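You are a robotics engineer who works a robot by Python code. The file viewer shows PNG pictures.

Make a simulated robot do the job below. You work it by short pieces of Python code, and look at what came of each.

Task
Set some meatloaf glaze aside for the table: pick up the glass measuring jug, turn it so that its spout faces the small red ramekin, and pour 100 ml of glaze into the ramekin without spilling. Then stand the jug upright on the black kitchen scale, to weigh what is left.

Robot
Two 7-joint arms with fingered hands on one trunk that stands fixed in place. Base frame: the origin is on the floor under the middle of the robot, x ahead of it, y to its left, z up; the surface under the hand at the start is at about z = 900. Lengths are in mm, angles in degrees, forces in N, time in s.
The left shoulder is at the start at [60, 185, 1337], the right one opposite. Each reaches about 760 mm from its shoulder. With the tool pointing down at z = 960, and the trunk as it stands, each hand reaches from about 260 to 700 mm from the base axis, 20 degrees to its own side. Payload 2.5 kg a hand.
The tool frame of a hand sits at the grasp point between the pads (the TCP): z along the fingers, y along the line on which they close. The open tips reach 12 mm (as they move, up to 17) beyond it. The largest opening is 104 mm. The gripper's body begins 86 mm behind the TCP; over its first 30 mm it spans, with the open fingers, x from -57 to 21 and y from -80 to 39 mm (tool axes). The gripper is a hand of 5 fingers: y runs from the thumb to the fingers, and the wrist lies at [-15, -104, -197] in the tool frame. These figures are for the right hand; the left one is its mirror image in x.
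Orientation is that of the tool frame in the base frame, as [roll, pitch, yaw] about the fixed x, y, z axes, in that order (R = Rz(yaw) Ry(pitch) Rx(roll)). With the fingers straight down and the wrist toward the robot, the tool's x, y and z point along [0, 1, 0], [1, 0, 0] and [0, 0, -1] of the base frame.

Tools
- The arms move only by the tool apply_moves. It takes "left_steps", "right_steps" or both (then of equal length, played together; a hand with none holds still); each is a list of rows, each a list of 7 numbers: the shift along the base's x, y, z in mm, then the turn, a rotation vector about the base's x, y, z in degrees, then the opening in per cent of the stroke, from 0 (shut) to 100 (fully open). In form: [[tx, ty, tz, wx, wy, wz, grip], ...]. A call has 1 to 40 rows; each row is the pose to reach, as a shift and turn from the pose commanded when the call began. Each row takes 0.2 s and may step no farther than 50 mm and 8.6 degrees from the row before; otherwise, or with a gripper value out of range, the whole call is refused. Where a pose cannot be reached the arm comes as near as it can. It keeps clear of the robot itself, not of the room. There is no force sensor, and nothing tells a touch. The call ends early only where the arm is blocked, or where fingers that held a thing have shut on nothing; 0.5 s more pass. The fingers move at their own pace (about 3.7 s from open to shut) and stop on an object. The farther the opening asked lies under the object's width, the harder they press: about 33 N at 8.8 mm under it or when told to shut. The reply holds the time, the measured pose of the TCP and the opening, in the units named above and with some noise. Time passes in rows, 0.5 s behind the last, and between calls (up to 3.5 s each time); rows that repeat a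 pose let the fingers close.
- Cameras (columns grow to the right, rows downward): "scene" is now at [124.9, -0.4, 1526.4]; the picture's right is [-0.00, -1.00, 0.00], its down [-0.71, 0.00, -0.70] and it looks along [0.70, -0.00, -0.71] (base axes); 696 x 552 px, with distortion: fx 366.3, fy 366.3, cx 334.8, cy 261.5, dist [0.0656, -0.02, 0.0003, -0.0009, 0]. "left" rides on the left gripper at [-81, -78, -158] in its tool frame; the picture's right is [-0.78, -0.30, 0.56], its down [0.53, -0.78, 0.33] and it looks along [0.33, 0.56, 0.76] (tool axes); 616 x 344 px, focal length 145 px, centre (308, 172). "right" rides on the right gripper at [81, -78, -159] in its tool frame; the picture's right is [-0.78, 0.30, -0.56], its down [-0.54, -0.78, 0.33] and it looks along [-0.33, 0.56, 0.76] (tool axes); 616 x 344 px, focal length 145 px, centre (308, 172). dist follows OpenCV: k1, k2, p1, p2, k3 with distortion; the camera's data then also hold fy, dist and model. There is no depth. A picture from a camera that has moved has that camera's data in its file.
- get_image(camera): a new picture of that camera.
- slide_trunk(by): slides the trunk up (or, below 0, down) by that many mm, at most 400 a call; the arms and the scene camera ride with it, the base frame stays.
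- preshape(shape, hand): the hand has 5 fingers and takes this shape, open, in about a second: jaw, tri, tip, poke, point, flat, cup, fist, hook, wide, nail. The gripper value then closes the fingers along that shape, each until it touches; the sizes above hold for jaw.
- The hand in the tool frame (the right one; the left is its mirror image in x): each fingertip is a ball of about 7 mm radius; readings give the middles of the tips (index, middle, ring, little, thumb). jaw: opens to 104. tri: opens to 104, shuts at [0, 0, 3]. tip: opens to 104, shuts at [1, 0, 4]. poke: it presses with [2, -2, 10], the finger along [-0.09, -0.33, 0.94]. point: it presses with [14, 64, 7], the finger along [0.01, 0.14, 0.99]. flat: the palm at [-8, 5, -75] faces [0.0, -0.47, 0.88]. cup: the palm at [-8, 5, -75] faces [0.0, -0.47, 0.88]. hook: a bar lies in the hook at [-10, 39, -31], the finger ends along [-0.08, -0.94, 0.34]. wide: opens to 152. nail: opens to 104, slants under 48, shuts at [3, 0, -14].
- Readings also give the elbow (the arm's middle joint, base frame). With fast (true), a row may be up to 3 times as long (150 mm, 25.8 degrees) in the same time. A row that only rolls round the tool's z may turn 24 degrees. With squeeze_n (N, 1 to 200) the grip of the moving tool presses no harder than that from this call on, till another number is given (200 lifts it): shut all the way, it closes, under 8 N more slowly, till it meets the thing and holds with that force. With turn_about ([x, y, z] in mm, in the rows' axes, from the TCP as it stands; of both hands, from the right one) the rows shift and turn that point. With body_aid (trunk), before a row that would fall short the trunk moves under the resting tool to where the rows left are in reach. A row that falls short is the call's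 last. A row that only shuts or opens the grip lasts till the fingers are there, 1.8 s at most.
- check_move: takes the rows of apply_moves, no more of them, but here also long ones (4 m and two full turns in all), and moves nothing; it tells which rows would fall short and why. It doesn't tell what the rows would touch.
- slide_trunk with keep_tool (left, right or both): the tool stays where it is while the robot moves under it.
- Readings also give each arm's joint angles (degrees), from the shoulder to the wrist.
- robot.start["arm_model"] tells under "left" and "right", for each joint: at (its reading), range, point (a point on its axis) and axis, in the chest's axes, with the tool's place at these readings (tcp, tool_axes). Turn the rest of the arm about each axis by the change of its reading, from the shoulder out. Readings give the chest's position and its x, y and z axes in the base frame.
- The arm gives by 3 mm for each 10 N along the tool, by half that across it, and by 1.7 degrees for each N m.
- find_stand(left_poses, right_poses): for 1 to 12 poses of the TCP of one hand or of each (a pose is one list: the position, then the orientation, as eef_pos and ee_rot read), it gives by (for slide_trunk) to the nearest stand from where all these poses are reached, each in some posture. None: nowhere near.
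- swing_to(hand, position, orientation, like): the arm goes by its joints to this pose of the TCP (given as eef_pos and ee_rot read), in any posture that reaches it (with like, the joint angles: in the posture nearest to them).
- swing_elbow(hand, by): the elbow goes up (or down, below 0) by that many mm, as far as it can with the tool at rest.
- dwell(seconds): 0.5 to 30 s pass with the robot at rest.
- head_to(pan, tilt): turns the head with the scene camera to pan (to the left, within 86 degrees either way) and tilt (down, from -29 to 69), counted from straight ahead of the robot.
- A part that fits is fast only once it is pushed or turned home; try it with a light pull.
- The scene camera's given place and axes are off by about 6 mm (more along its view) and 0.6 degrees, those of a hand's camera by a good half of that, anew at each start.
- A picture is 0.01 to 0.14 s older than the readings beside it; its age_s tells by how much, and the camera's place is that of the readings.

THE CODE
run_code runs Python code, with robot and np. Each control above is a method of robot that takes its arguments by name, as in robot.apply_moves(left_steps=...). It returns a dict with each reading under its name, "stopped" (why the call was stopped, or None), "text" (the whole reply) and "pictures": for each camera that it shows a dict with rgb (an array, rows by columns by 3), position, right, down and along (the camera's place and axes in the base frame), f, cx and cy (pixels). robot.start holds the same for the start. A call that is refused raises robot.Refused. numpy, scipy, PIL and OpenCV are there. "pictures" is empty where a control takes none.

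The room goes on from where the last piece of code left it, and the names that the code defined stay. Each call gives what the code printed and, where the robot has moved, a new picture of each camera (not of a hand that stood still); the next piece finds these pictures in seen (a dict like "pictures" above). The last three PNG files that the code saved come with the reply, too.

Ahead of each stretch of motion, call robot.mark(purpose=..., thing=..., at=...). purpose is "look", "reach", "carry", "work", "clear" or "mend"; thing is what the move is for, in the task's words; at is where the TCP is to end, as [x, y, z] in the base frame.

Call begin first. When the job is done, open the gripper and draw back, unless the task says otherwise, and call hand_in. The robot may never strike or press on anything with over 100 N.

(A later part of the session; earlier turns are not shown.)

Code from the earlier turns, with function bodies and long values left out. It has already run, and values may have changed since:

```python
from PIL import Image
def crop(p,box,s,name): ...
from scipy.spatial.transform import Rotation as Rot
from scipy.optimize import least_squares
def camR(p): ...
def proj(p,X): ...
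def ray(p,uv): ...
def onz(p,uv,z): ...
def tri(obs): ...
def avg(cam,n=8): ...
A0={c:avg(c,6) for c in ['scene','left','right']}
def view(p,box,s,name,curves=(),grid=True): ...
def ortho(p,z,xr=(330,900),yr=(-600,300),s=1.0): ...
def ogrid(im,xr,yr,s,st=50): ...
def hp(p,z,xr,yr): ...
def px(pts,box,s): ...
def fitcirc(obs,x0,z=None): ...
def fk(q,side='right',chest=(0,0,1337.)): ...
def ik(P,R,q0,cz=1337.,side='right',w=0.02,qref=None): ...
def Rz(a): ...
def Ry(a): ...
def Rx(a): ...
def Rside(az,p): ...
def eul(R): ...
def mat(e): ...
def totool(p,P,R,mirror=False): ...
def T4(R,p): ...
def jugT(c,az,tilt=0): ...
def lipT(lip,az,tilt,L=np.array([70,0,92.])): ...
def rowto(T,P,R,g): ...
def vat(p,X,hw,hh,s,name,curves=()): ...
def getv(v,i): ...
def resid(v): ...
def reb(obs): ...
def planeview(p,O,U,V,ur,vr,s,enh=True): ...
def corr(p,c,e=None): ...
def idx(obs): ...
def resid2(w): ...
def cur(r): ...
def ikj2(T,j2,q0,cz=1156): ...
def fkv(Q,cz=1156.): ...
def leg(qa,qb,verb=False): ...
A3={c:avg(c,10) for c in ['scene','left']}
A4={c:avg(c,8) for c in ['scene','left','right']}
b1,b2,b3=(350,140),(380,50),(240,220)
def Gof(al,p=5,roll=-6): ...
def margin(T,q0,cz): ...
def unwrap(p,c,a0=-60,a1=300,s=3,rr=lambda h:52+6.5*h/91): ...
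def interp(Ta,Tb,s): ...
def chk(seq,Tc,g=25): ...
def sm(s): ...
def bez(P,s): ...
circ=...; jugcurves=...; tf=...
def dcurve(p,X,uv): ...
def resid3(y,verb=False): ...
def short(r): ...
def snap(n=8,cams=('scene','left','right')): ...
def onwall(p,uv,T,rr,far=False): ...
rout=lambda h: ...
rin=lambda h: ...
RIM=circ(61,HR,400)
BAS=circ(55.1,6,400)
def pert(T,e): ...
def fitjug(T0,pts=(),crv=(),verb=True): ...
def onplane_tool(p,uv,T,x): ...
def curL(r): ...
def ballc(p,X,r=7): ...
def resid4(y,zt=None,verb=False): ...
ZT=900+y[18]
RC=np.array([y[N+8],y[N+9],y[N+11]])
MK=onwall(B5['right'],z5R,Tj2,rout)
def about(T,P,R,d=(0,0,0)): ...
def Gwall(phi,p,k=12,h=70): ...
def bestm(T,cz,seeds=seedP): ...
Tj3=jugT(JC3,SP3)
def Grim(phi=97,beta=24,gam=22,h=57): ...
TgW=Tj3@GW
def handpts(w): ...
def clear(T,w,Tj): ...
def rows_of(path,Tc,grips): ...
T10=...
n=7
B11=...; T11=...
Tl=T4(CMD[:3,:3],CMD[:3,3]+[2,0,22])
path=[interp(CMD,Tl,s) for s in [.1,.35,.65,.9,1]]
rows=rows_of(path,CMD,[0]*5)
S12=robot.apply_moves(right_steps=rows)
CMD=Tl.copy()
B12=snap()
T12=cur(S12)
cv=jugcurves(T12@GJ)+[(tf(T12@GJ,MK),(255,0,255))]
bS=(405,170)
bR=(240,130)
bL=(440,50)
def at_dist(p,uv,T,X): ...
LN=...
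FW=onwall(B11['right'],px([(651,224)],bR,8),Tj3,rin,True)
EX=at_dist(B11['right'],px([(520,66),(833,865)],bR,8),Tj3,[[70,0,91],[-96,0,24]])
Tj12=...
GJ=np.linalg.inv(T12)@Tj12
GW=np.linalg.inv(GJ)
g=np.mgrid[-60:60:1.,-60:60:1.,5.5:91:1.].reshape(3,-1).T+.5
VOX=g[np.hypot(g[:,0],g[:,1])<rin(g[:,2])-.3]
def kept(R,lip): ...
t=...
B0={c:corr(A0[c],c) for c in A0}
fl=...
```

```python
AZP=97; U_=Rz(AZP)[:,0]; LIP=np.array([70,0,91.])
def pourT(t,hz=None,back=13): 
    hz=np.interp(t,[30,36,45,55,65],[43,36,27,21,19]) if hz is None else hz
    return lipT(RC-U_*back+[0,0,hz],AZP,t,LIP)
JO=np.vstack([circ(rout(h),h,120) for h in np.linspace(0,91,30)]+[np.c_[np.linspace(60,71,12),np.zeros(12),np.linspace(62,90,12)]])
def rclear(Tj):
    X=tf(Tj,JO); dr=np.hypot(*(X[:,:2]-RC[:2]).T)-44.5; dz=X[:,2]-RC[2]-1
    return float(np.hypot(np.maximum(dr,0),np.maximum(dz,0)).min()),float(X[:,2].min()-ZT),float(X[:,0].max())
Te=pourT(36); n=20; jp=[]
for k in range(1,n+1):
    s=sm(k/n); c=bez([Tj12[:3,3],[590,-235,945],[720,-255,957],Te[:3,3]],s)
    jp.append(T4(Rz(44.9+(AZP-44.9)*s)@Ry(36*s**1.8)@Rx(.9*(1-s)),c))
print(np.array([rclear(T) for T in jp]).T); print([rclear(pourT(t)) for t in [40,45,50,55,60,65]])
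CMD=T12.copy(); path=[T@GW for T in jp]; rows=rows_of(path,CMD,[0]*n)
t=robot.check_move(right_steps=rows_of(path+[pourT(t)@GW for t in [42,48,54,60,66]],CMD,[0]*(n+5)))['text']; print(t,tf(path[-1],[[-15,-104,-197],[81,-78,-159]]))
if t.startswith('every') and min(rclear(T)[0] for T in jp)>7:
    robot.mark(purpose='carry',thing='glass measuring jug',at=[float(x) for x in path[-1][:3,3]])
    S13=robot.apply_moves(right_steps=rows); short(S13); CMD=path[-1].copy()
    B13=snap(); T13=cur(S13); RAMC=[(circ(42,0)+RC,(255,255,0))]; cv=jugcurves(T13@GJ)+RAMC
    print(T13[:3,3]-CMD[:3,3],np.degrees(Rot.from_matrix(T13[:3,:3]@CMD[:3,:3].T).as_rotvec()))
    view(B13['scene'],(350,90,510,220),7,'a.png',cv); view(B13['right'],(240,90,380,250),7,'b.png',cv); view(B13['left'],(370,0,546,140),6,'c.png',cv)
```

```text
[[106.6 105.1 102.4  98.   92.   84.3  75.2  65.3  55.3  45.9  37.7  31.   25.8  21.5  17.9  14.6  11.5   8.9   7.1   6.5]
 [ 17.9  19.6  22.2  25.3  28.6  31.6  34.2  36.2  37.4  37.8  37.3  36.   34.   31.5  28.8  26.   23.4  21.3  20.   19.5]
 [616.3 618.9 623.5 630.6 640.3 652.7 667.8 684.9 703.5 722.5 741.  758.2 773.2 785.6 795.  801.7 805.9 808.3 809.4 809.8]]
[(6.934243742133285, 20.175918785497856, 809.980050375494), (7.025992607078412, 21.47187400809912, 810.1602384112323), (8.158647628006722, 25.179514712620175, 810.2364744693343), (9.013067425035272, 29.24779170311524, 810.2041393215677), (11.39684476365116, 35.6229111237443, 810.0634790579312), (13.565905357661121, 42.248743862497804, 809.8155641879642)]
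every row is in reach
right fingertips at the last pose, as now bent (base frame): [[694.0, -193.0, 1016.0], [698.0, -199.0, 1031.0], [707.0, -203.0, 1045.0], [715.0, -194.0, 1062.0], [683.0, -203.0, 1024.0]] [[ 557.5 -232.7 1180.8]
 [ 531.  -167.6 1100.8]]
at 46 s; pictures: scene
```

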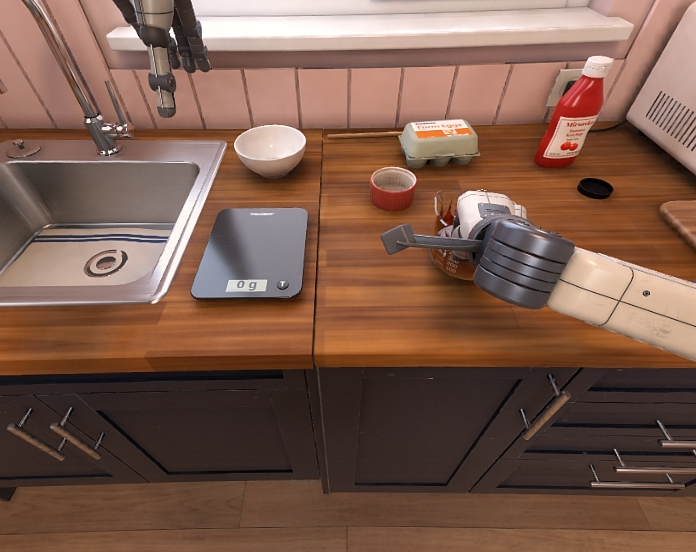

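```python
Te=pourT(36,46,15); n=20; jp=[]
for k in range(1,n+1):
    s=sm(k/n); c=bez([Tj12[:3,3],[590,-235,948],[720,-255,965],Te[:3,3]],s)
    jp.append(T4(Rz(44.9+(AZP-44.9)*s)@Ry(36*s**1.8)@Rx(.9*(1-s)),c))
path=[T@GW for T in jp]; rows=rows_of(path,CMD,[0]*n)
t=robot.check_move(right_steps=rows)['text']; print(t,min(rclear(T)[0] for T in jp))
if t.startswith('every') and min(rclear(T)[0] for T in jp)>7:
    robot.mark(purpose='carry',thing='glass measuring jug',at=[float(x) for x in path[-1][:3,3]])
    S13=robot.apply_moves(right_steps=rows); short(S13); CMD=path[-1].copy()
    B13=snap(); T13=cur(S13); RAMC=[(circ(42,0)+RC,(255,255,0))]; cv=jugcurves(T13@GJ)+RAMC
    print(T13[:3,3]-CMD[:3,3],np.degrees(Rot.from_matrix(T13[:3,:3]@CMD[:3,:3].T).as_rotvec()))
    view(B13['scene'],(350,90,510,220),7,'a.png',cv); view(B13['right'],(240,100,380,250),8,'b.png',cv); view(B13['left'],(370,0,546,140),6,'c.png',cv)
```

```text
every row is in reach
right fingertips at the last pose, as now bent (base frame): [[697.0, -212.0, 1009.0], [701.0, -226.0, 1019.0], [711.0, -236.0, 1028.0], [720.0, -236.0, 1047.0], [686.0, -225.0, 1012.0]] 14.400253120475611
{'stopped': None, 'time': 51.2, 'right_eef_pos': [693.7, -218.0, 1015.0], 'right_ee_rot': [178.0, 30.0, 134.7], 'right_width': 0.3, 'right_fingertips': [[6.0, 4.5, 3.9], [-10.8, 0.2, 1.7], [-27.8, 0.0, 0.4], [-43.2, 9.3, -12.1], [0.9, -12.7, 1.9]], 'right_joint angles': [86.9, 29.1, -72.9, 49.1, 72.5, -52.4, -35.8], 'right_elbow': [304.2, -300.4, 1150.0], 'chest position': [0.4, 0.4, 1158.0]}
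[-0.7 -1.7 -0.2] [ 0.1 -0.3 -0. ]
at 53 s; pictures: scene, right, a.png, b.png, c.png
```

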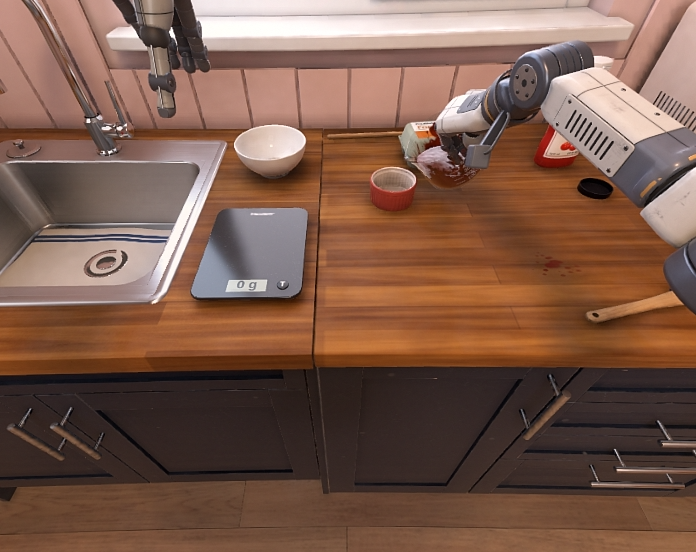

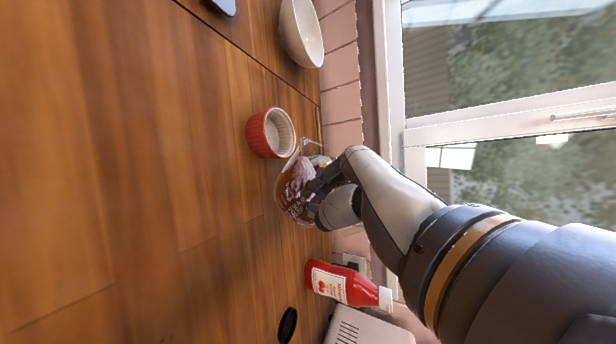

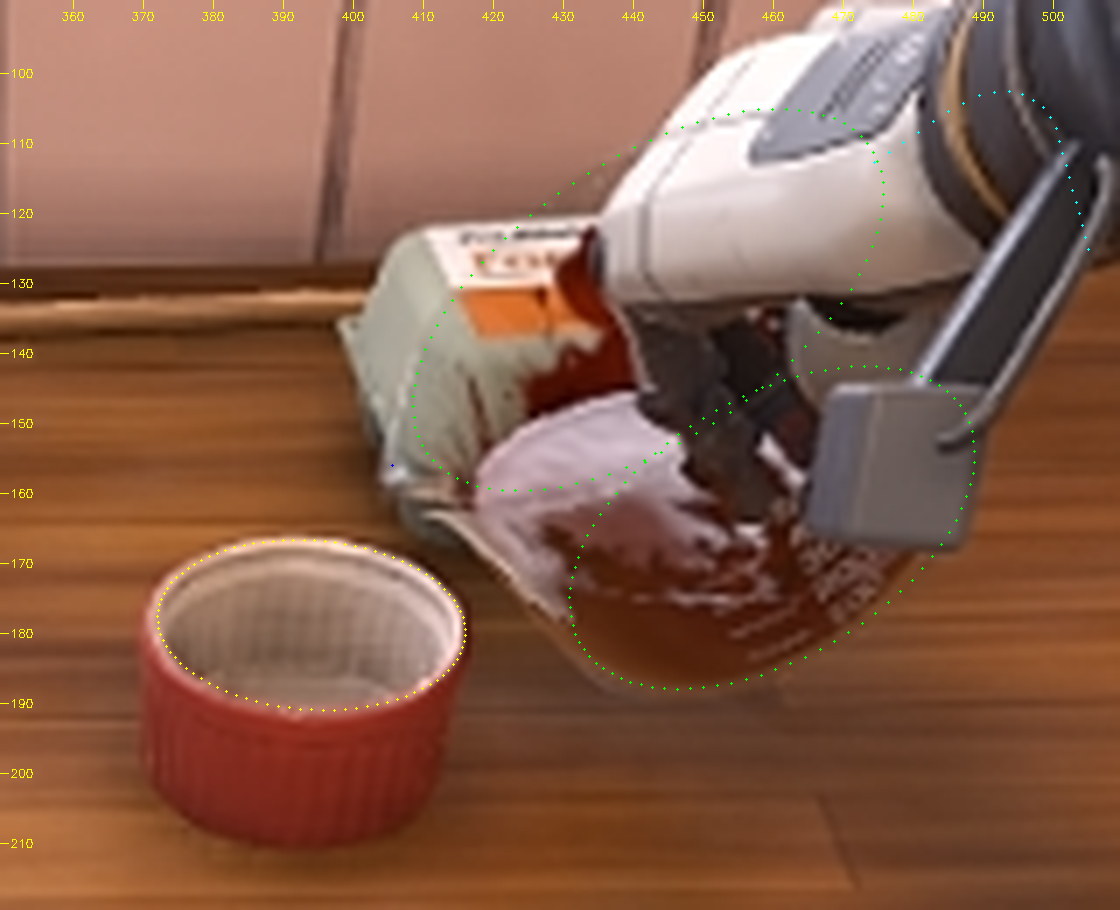

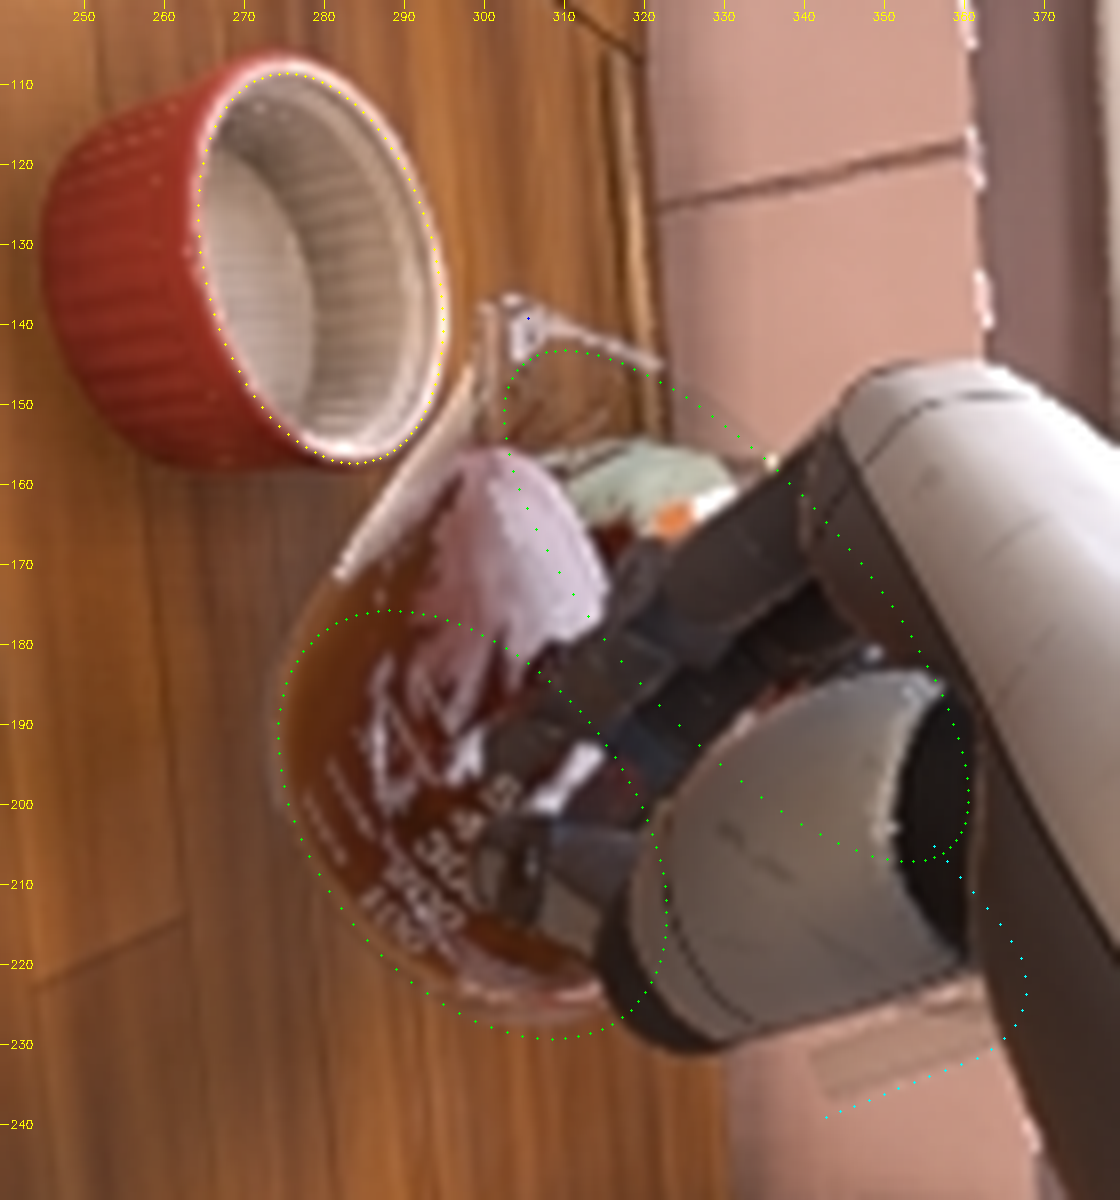

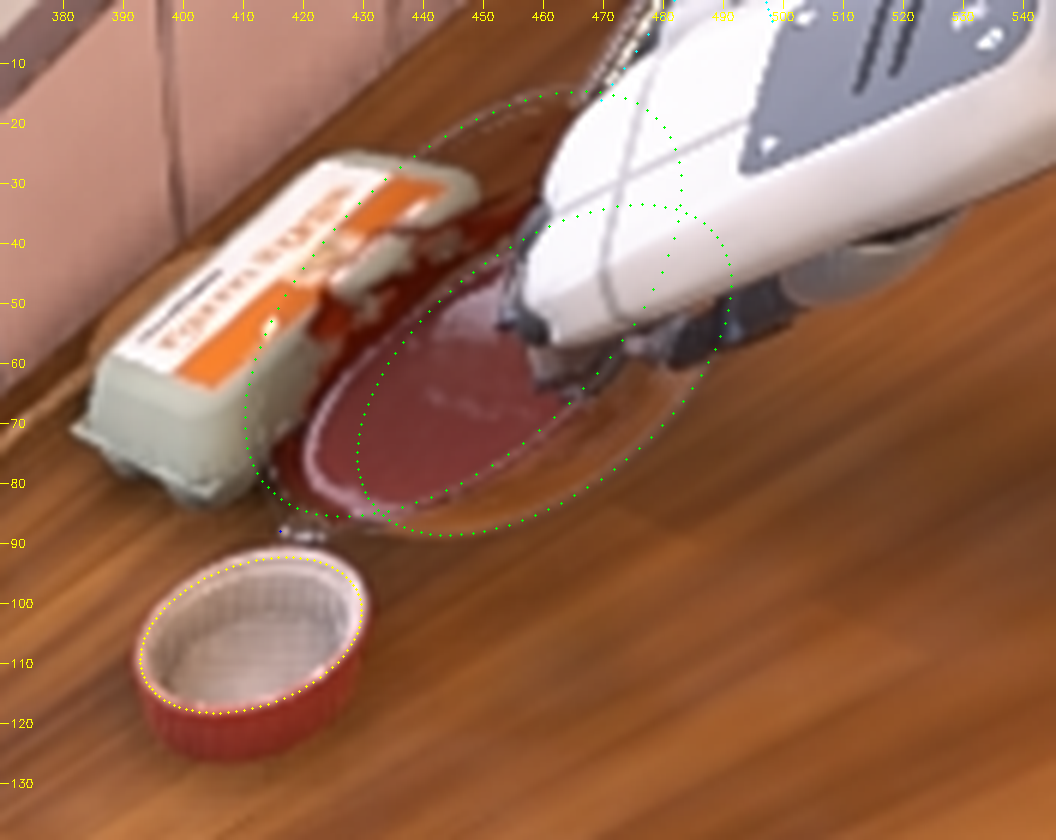

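```python
B13=snap(16); bS=(350,90); bR=(240,100); bL=(370,0)
Tj13=fitjug(T13@GJ,[(B13['right'],np.r_[LN[6:],EX],px([(372,835),(344,862),(414,941),(447,917),(513,298),(818,1080)],bR,8),.5),(B13['scene'],np.r_[LN[6:8],EX[:1]],px([(800,610),(812,638),(388,472)],bS,7),.7),(B13['left'],EX[:1],px([(283,534)],bL,6),.8)],
 [(B13['scene'],RIM,px([(405,400),(430,335),(470,275),(600,478),(680,440)],bS,7),1.2),(B13['scene'],BAS,px([(640,693),(720,690),(800,660),(880,595)],bS,7),1.5),(B13['right'],BAS,px([(275,720),(305,850),(400,975),(520,1028)],bR,8),1.2),(B13['right'],RIM,px([(772,462),(655,364),(570,590)],bR,8),1.),
 (B13['left'],RIM,px([(440,138),(500,106),(570,90),(480,468),(550,412),(410,507),(245,440)],bL,6),.9),(B13['left'],BAS,px([(450,537),(540,510),(640,435),(705,350)],bL,6),1.2)])
GJ=np.linalg.inv(T13)@Tj13; GW=np.linalg.inv(GJ); print('lip',tf(Tj13,LIP)-RC)
lq=[(B13['scene'],px([(476,490),(490,455),(540,418),(620,394)],bS,7)),(B13['right'],px([(500,446),(545,472),(580,520),(606,585)],bR,8)),(B13['left'],px([(304,460),(325,395),(380,335),(440,293),(490,268)],bL,6))]
for p,uv in lq: print(tf(Tj13,onwall(p,uv,Tj13,rin,True))[:,2])
for z in range(972,986,2): print(z,(tf(Tj13,VOX)[:,2]<z).sum()/1e3)
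view(B13['right'],(240,100,305,165),16,'a.png'); view(B13['scene'],(364,160,424,215),16,'b.png'); view(B13['left'],(384,84,438,132),16,'c.png')
```

```text
jug [ 754.3 -239.   958.4] az,tilt,roll [102.3  33.2   1.9] rms 0.92 sd [0.6 1.2 0.9 0.8 0.6 0.8]
lip [[ -5.2 -15.2  48.6]]
[976.7 977.  977.9 978.7]
[979.2 978.6 978.8 979. ]
[976.4 981.1 984.1 985.9 986.9]
972 122.478
974 138.051
976 154.568
978 171.965
980 190.23
982 209.326
984 229.207
at 55 s; pictures: a.png, b.png, c.png
```

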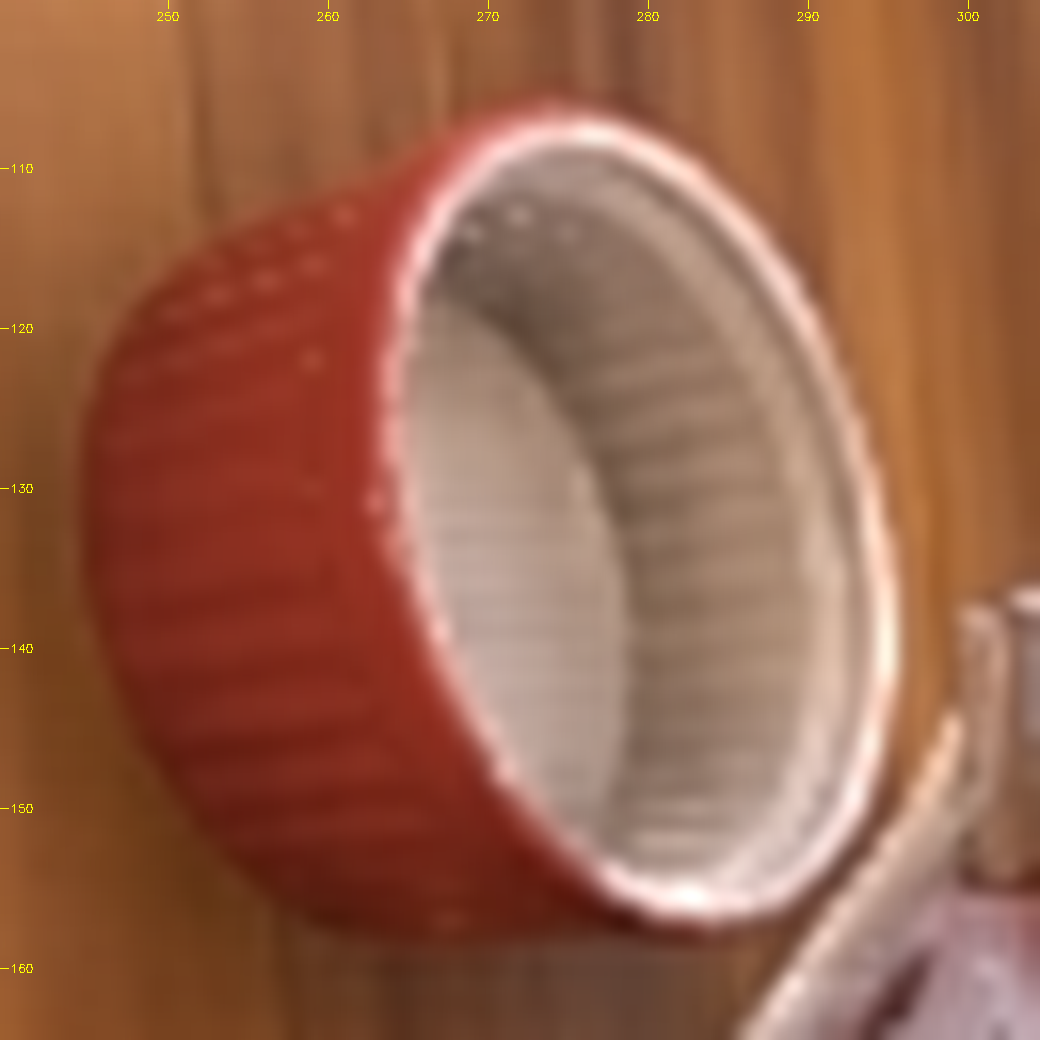

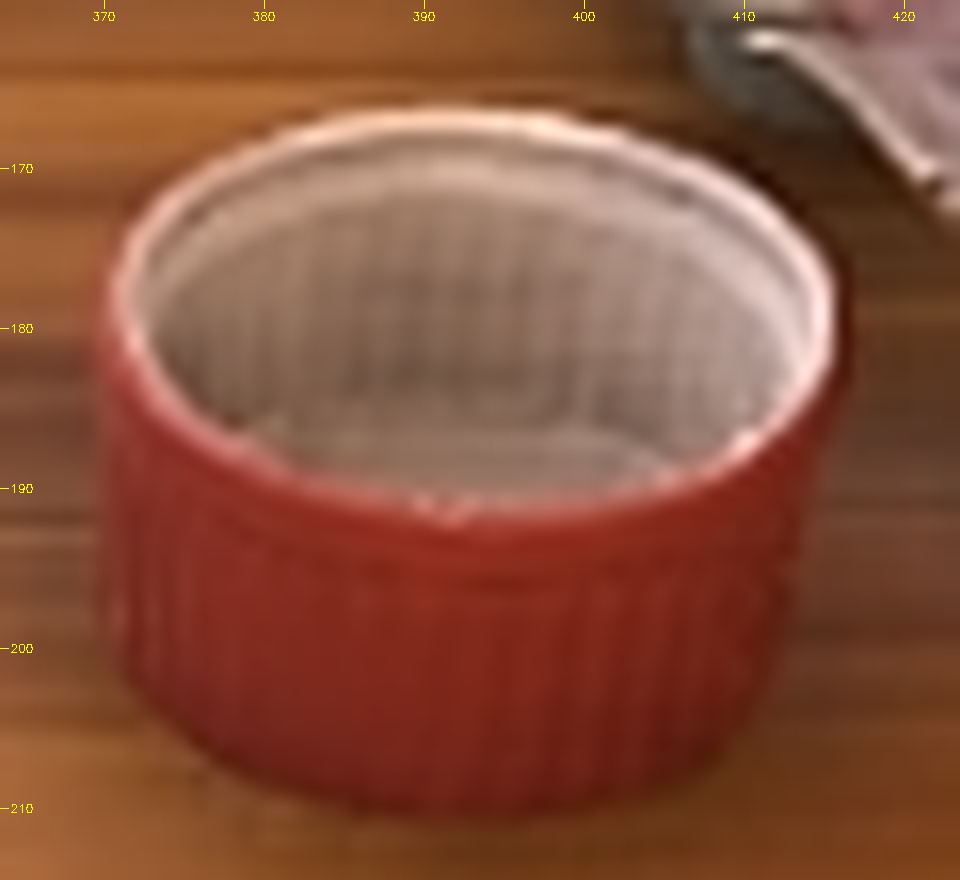

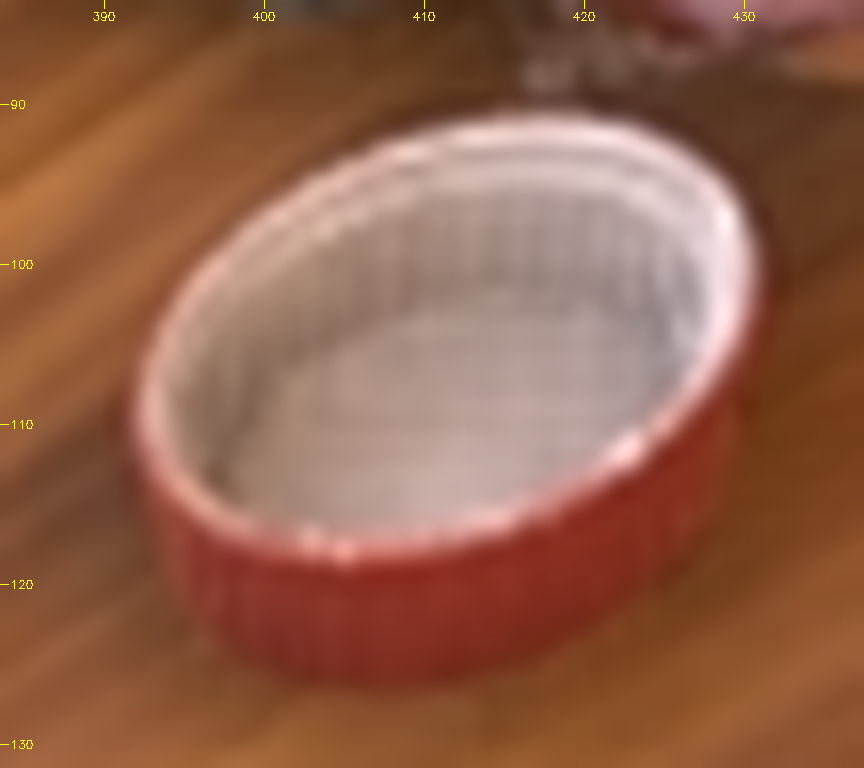

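```python
oR,oS,oL=(240,100),(364,160),(384,84)
RO={'rim':[px([(575,131),(680,162),(770,255),(840,395),(876,520),(885,640),(855,790),(790,882),(690,898),(600,872),(503,770),(440,633),(393,420),(404,293),(442,210),(495,155)],oR,16),px([(123,290),(170,205),(260,150),(350,124),(450,118),(545,127),(700,178),(790,243),(822,315),(800,385),(748,441),(665,480),(530,505),(380,497),(240,453),(160,392)],oS,16),px([(148,400),(180,305),(270,222),(410,153),(540,129),(640,140),(728,213),(742,290),(700,385),(627,451),(497,522),(345,550),(240,530),(170,475)],oL,16)],
'ledge':[px([(590,200),(680,262),(745,360),(785,470),(803,600),(797,700),(765,820)],oR,16),px([(185,295),(260,238),(350,204),(450,192),(560,203),(670,240),(750,300)],oS,16),px([(250,300),(330,242),(430,198),(540,184),(630,198),(690,245)],oL,16)],
'floor':[px([(445,303),(510,342),(570,420),(610,510),(633,620),(630,730),(605,820)],oR,16),px([(400,428),(490,424),(570,427),(650,452)],oS,16),px([(228,480),(255,410),(320,350),(400,315),(490,298),(590,300),(650,335)],oL,16)]}
cams=[B13['right'],B13['scene'],B13['left']]
def f(v):
    o=[]
    for j,k in enumerate(RO):
        for i,p in enumerate(cams): o.append(dcurve(p,circ(v[2+2*j],v[3+2*j],500)+[v[0],v[1],0],RO[k][i]+v[8+2*i:10+2*i])/(.3 if k!='floor' or i==0 else .6))
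    return np.concatenate(o+[v[8:]/.7])
s=least_squares(f,np.r_[RC[:2],42,947.6,39,940,37,909,np.zeros(6)],loss='soft_l1'); np.set_printoptions(precision=2); print(s.x,np.std(s.fun),np.sqrt(np.diag(np.linalg.inv(s.jac.T@s.jac)))); RAMF=s.x
print('outer base',[(z,np.linalg.norm(onz(B13['right'],px([(85,480),(100,650),(160,790),(250,890)],oR,16)+s.x[8:10],z)[:,:2]-s.x[:2],axis=1)) for z in (900,903)])
```

```text
[ 738.92 -116.09   41.95  948.35   38.53  939.52   38.01  910.86    0.13    0.3     0.34   -0.47   -0.46    0.92] 1.0613301297200548 [1.73 0.87 0.3  1.69 0.83 1.99 0.31 1.95 0.49 0.56 0.51 0.51 0.56 0.36]
outer base [(900, array([38.51, 39.24, 40.29, 40.99])), (903, array([40.76, 41.81, 42.64, 42.71]))]
at 55 s; pictures: none, as the robot has not moved
```

```python
RC=np.array([739.2,-116.6,948.]); AZP=101; U_=Rz(AZP)[:,0]
def pourT(t,hz=None,back=13): 
    hz=np.interp(t,[30,36,45,55,65],[50,40,29,22,19]) if hz is None else hz
    return lipT(RC-U_*back+[0,0,hz],AZP,t,LIP)
CMD=T13.copy(); n=14; jp=[]; l0=tf(Tj13,LIP)[0]
for k in range(1,n+1):
    s=sm(k/n); t=33.2+(46-33.2)*s; l=tf(pourT(t),LIP)[0]+(l0-tf(pourT(33.2),LIP)[0])*(1-sm(s*1.6))
    R_=Rz(AZP+1.3*(1-s))@Ry(t)@Rx(1.9*(1-s)); jp.append(T4(R_,l-R_@LIP))
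print([round(rclear(T)[0],1) for T in jp])
path=[T@GW for T in jp]; rows=rows_of(path,CMD,[0]*n); t=robot.check_move(right_steps=rows)['text']; print(t)
def film(n,every=3):
    fr=[]
    for i in range(n*every):
        p=robot.get_image(camera='right')['pictures']['right']
        if i%every==0: fr.append(np.array(Image.fromarray(p['rgb']).crop((245,95,335,185)).rotate(90).resize((360,360),Image.LANCZOS)))
    return fr
def show(B,cv=()):
    vat(B['right'],RC+[0,-15,5],42,42,12,'a.png',cv); view(B['scene'],(364,145,444,215),12,'b.png',cv)
if t.startswith('every'):
    robot.mark(purpose='work',thing='pour 100 ml of glaze into the small red ramekin',at=[float(x) for x in (pourT(55)@GW)[:3,3]])
    S14=robot.apply_moves(right_steps=rows); short(S14); CMD=path[-1].copy()
    fr=film(6); B14=snap(3); T14=cur(S14)
    Image.fromarray(np.vstack([np.hstack(fr[:3]),np.hstack(fr[3:])])).save('c.png'); show(B14,[(tf(T14@GJ,np.r_[LN,EX]),(0,255,0))])
    print(Rot.from_matrix((T14@GJ)[:3,:3]).as_euler('ZYX',degrees=True),tf(T14@GJ,LIP)-RC)
```

```text
[13.1, 13.0, 12.6, 11.9, 11.1, 10.3, 9.5, 9.1, 8.9, 8.8, 8.7, 8.6, 8.7, 8.7]
every row is in reach
right fingertips at the last pose, as now bent (base frame): [[701.0, -206.0, 1003.0], [706.0, -216.0, 1016.0], [715.0, -223.0, 1028.0], [724.0, -219.0, 1047.0], [691.0, -219.0, 1009.0]]
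{'stopped': None, 'time': 58.2, 'right_eef_pos': [700.6, -209.8, 1009.0], 'right_ee_rot': [-174.2, 41.3, 139.1], 'right_width': 0.3, 'right_fingertips': [[5.7, 3.3, 3.6], [-10.8, 0.2, 1.7], [-28.1, 0.5, 0.9], [-42.3, 8.7, -10.8], [-0.5, -12.7, 2.4]], 'right_joint angles': [88.0, 27.1, -81.2, 54.3, 59.3, -50.8, -26.6], 'right_elbow': [309.2, -291.7, 1151.0], 'chest position': [1.6, -0.2, 1158.8]}
a.png (249, 96, 333, 180) 12
[100.97  46.07   0.17] [[  4.   -13.47  27.17]]
at 61 s; pictures: scene, right, c.png, a.png, b.png
```

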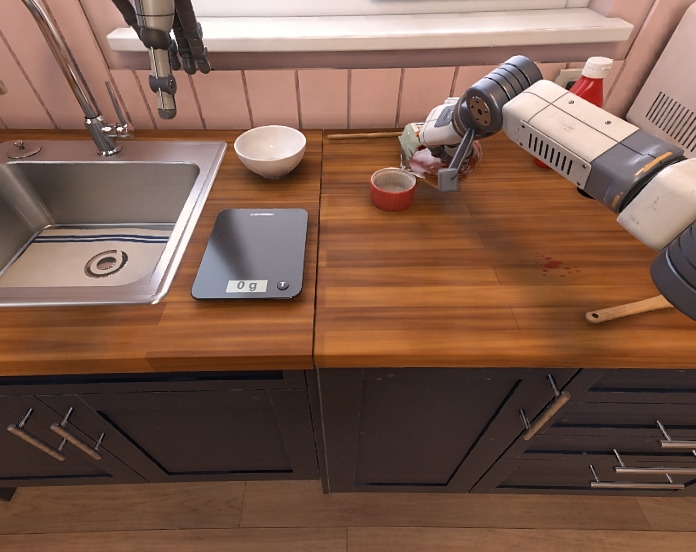

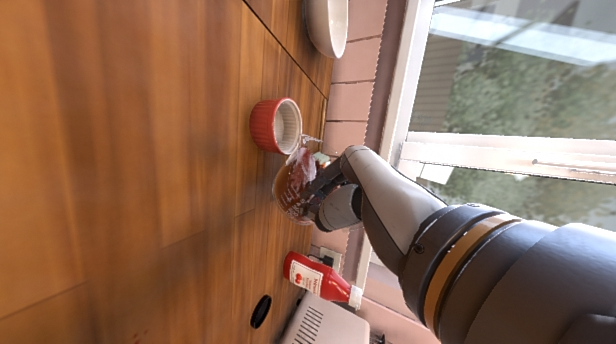

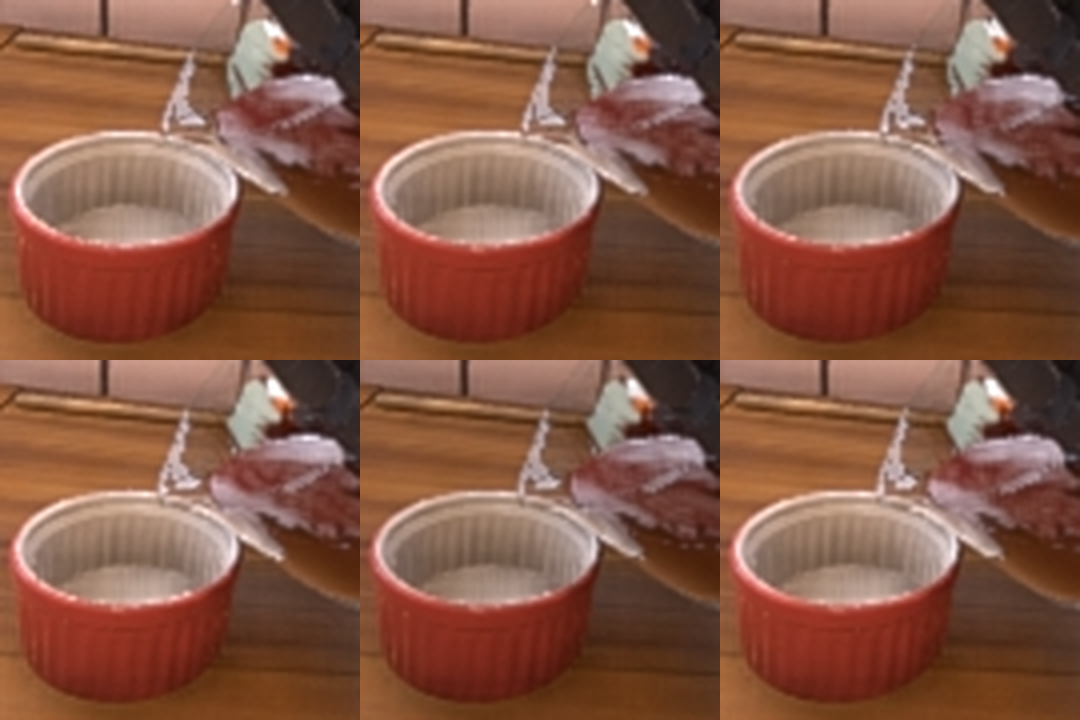

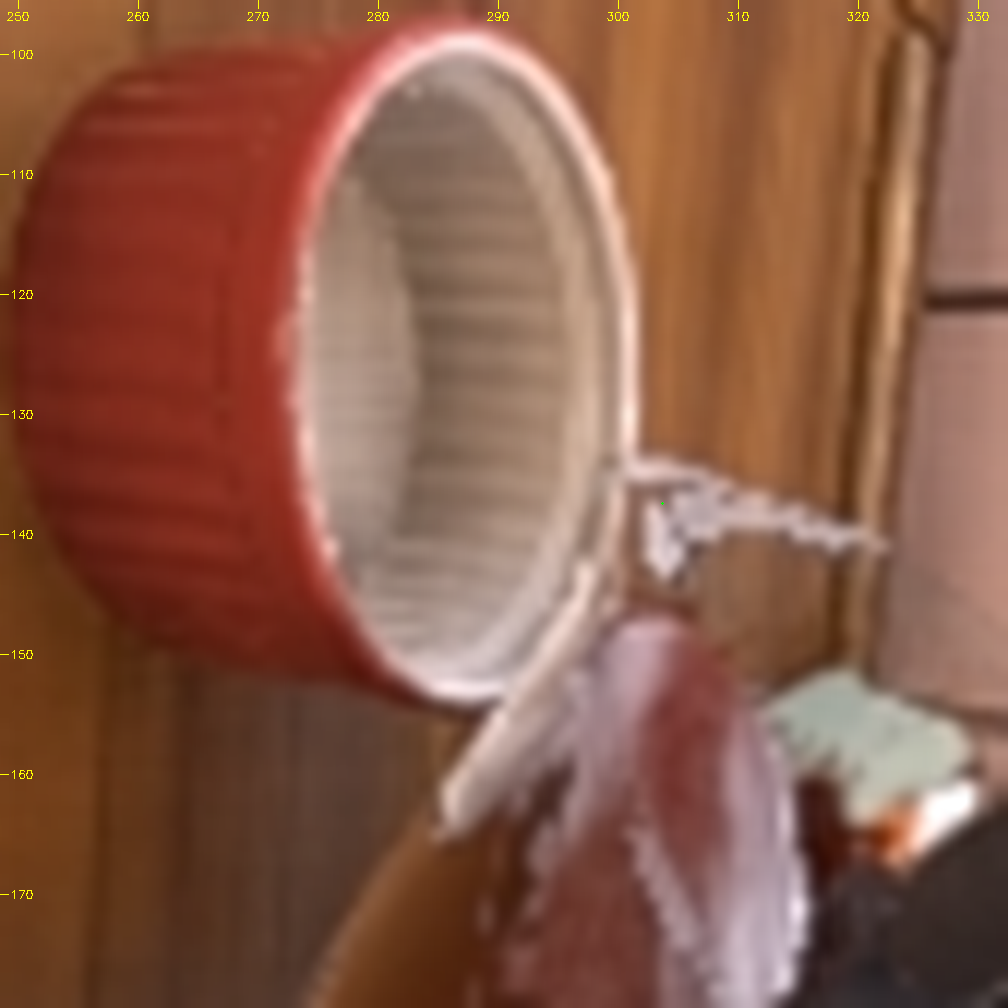

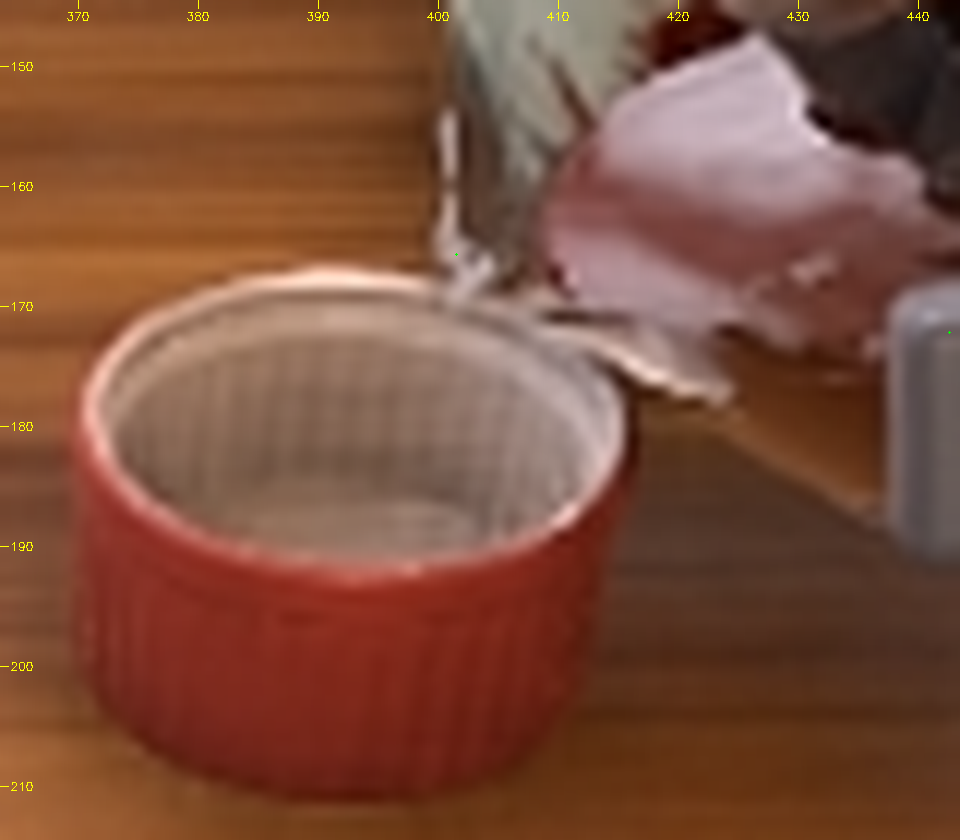

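```python
B14=snap(3); cv=jugcurves(T14@GJ)
view(B14['scene'],(350,90,510,220),7,'a.png',cv); view(B14['right'],(240,100,380,250),8,'b.png',cv); view(B14['left'],(370,0,546,140),6,'c.png',cv)
```

```text
at 62 s; pictures: a.png, b.png, c.png
```

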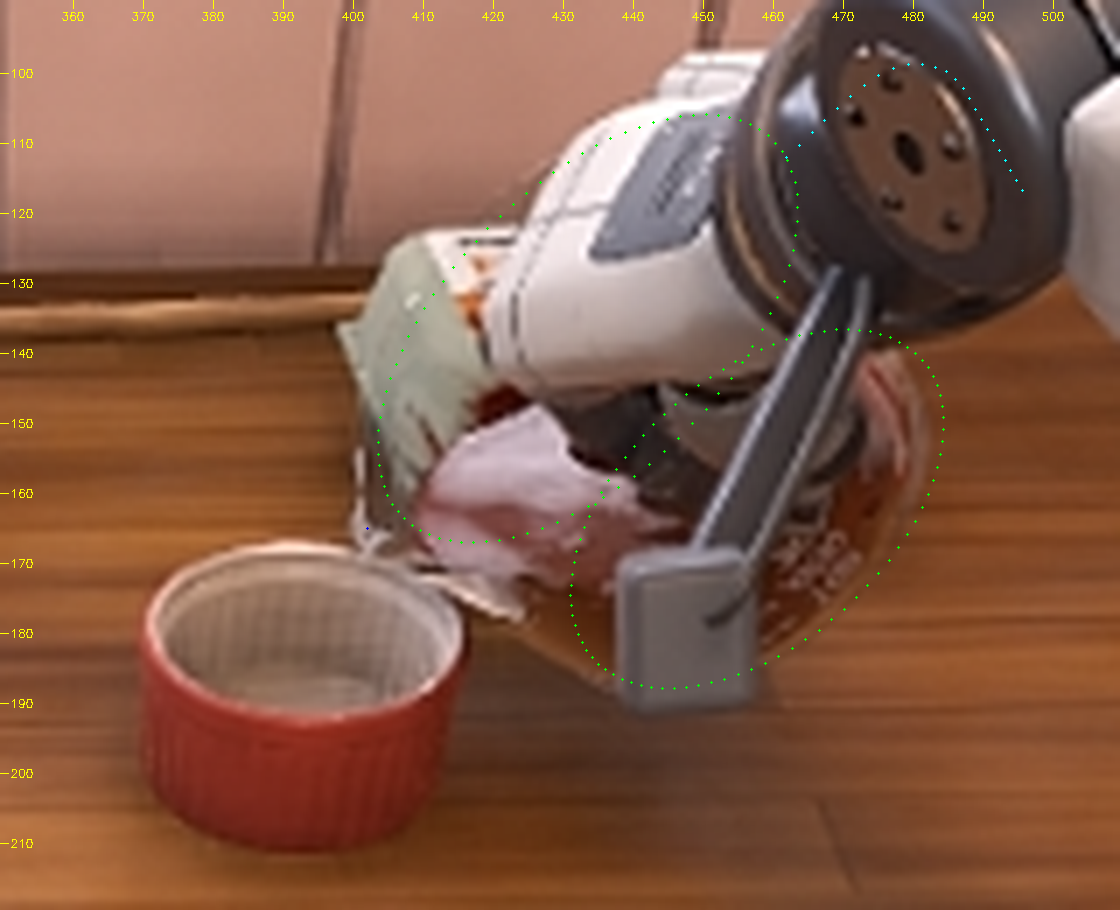

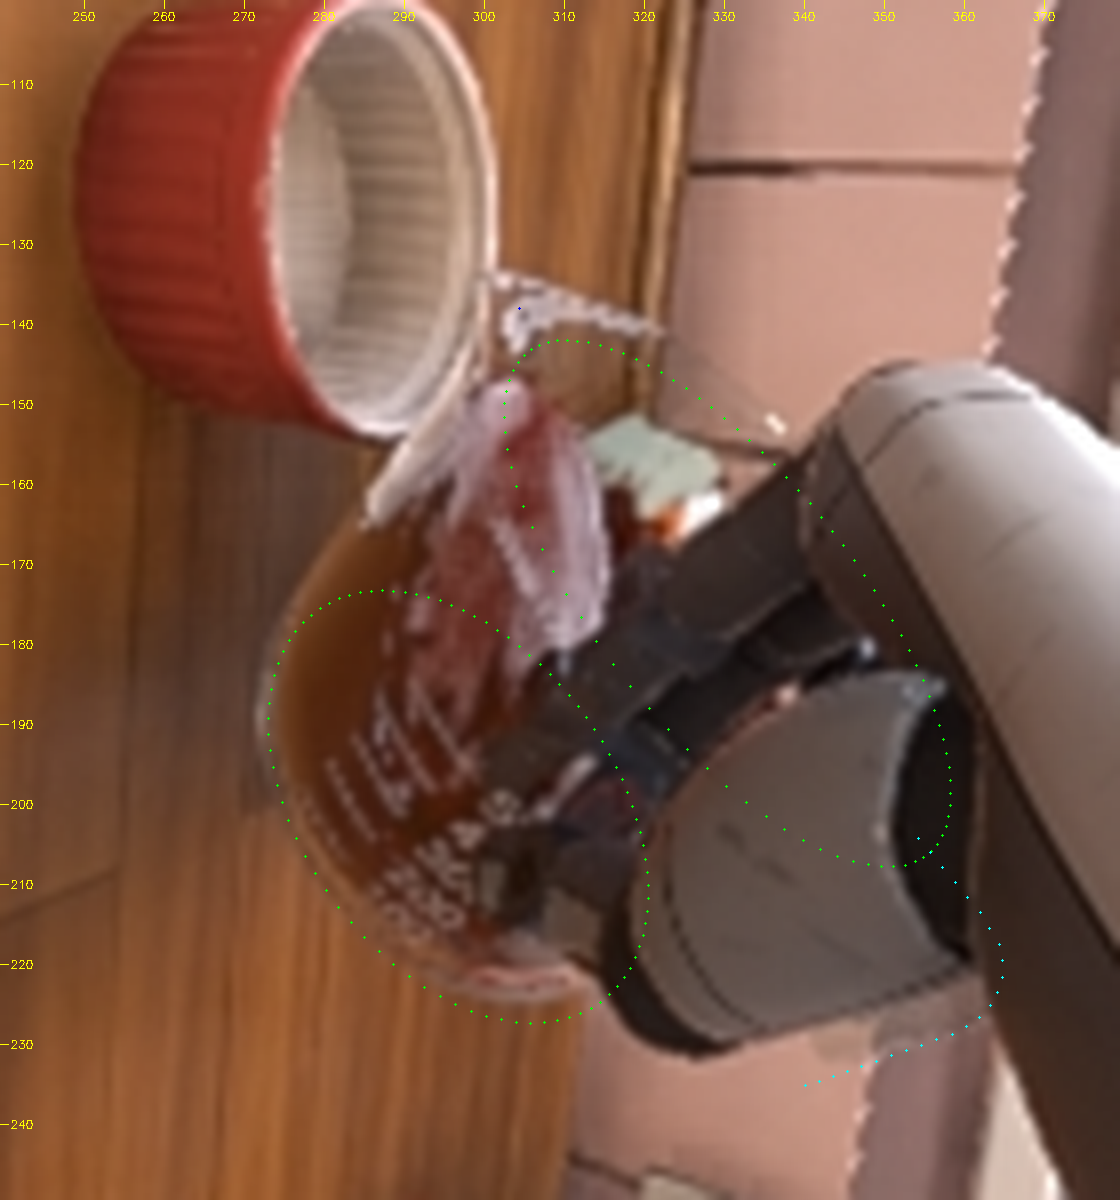

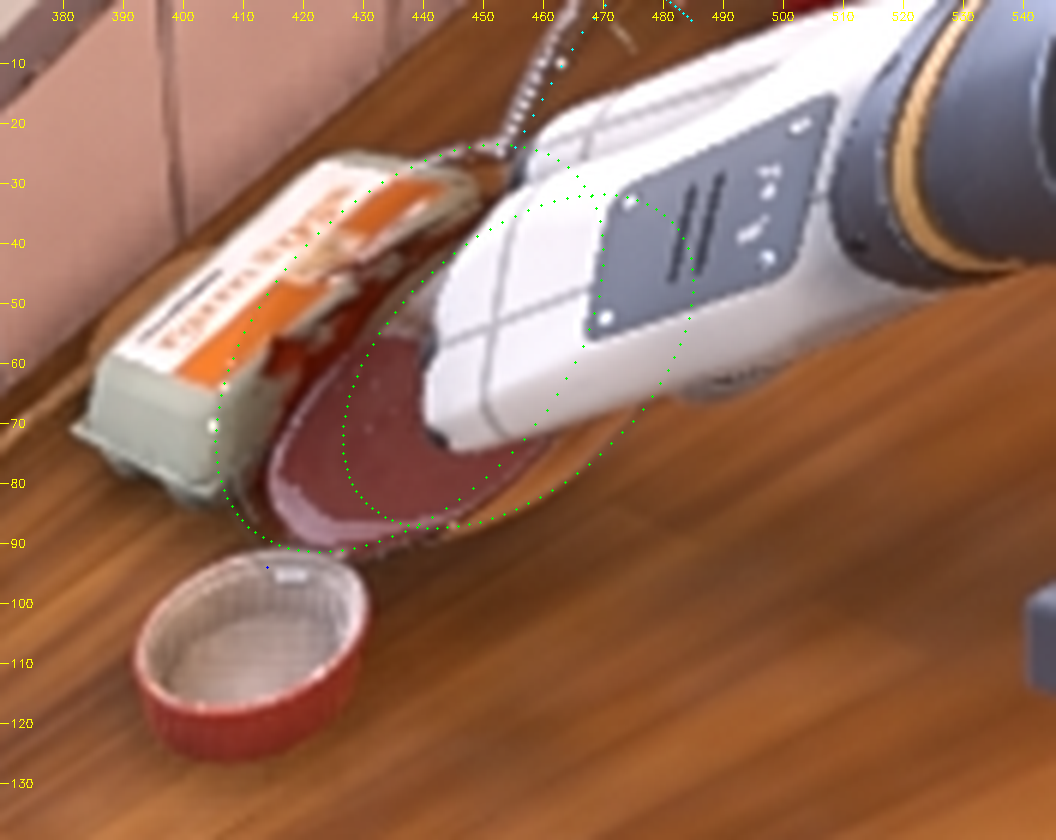

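```python
Tj14=fitjug(T14@GJ,[(B14['right'],np.r_[LN[[1,3,6,7,8,9]],EX],px([(474,770),(436,793),(373,838),(347,861),(418,932),(447,913),(504,277),(822,1045)],bR,8),.5),(B14['scene'],np.r_[LN[8:],EX[:1]],px([(848,565),(832,550),(364,548)],bS,7),.8)],
 [(B14['scene'],RIM,px([(412,300),(372,400),(570,498)],bS,7),1.2),(B14['scene'],BAS,px([(925,450),(895,540),(840,620),(780,670)],bS,7),1.5),(B14['right'],BAS,px([(262,710),(290,820),(400,955),(520,1000)],bR,8),1.2),(B14['right'],RIM,px([(775,423),(655,330),(720,375),(530,575)],bR,8),1.),
 (B14['left'],RIM,px([(213,425),(223,385),(400,175),(450,152),(495,149),(400,540),(235,490)],bL,6),.9),(B14['left'],BAS,px([(470,535),(560,490),(630,420)],bL,6),1.2)])
GJ=np.linalg.inv(T14)@Tj14; GW=np.linalg.inv(GJ); print('lip',tf(Tj14,LIP)-RC,rclear(Tj14))
def pourT(t,hz=None,back=9): 
    hz=np.interp(t,[30,36,45,55,65],[52,42,31,24,20]) if hz is None else hz
    return lipT(RC-U_*back+[0,0,hz],AZP,t,LIP)
def tiltpath(Tj,t1,n):
    a0,t0,r0=Rot.from_matrix(Tj[:3,:3]).as_euler('ZYX',degrees=True); l0=tf(Tj,LIP)[0]; jp=[]
    for k in range(1,n+1):
        s=sm(k/n); t=t0+(t1-t0)*s; l=tf(pourT(t),LIP)[0]+(l0-tf(pourT(t0),LIP)[0])*(1-sm(s*1.6))
        R_=Rz(AZP+(a0-AZP)*(1-s))@Ry(t)@Rx(r0*(1-s)); jp.append(T4(R_,l-R_@LIP))
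    return jp
t14=Rot.from_matrix(Tj14[:3,:3]).as_euler('ZYX',degrees=True)[1]
jp=tiltpath(Tj14,t14+8,10); print([round(rclear(T)[0],1) for T in jp]); CMD=T14.copy()
path=[T@GW for T in jp]; rows=rows_of(path,CMD,[0]*10); t=robot.check_move(right_steps=rows)['text']; print(t,np.array(rows[-1]))
if t.startswith('every') and np.linalg.norm(rows[-1][3:6])<14:
    S15=robot.apply_moves(right_steps=rows); short(S15); CMD=path[-1].copy()
    FP=[]
    for i in range(30):
        p=robot.get_image(camera='right')['pictures']['right']
        if i%5==0: FP.append(p)
    def strip(FP,name):
        fr=[np.array(Image.fromarray(p['rgb']).crop((250,88,340,178)).rotate(90).resize((360,360),Image.LANCZOS)) for p in FP]; Image.fromarray(np.vstack([np.hstack(fr[:3]),np.hstack(fr[3:6])])).save(name)
    B15=snap(2); T15=cur(S15); strip(FP,'c.png'); FP15=FP; show(B15,[(tf(T15@GJ,np.r_[LN,EX]),(0,255,0))])
    print(Rot.from_matrix((T15@GJ)[:3,:3]).as_euler('ZYX',degrees=True),tf(T15@GJ,LIP)-RC)
```

```text
jug [ 764.54 -234.89  962.17] az,tilt,roll [107.45  44.06   0.22] rms 0.94 sd [0.49 0.93 0.88 0.68 0.59 0.6 ]
lip [[-8.4  -9.83 30.88]] (5.61579396399038, 24.537597484421326, 818.8604713631613)
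[5.6, 5.8, 6.4, 7.3, 8.0, 8.5, 8.7, 8.9, 9.0, 9.1]
every row is in reach
right fingertips at the last pose, as now bent (base frame): [[699.0, -198.0, 1008.0], [705.0, -207.0, 1021.0], [714.0, -212.0, 1034.0], [723.0, -207.0, 1052.0], [690.0, -210.0, 1014.0]] [ 0.14  9.56  4.56 -7.72 -2.11 -6.28  0.  ]
{'stopped': None, 'time': 63.8, 'right_eef_pos': [700.0, -199.2, 1013.2], 'right_ee_rot': [-168.1, 47.8, 137.4], 'right_width': 0.3, 'right_fingertips': [[4.8, 2.2, 3.5], [-9.9, -1.5, 2.1], [-27.4, 1.5, 0.7], [-42.3, 8.7, -10.8], [0.6, -14.1, 3.0]], 'right_joint angles': [89.4, 21.7, -85.8, 54.4, 46.8, -56.7, -14.5], 'right_elbow': [316.4, -267.1, 1157.8], 'chest position': [1.5, -0.2, 1158.8]}
a.png (249, 95, 333, 179) 12
[101.47  51.88   0.22] [[ 0.48 -7.49 25.78]]
at 65 s; pictures: scene, right, c.png, a.png, b.png
```

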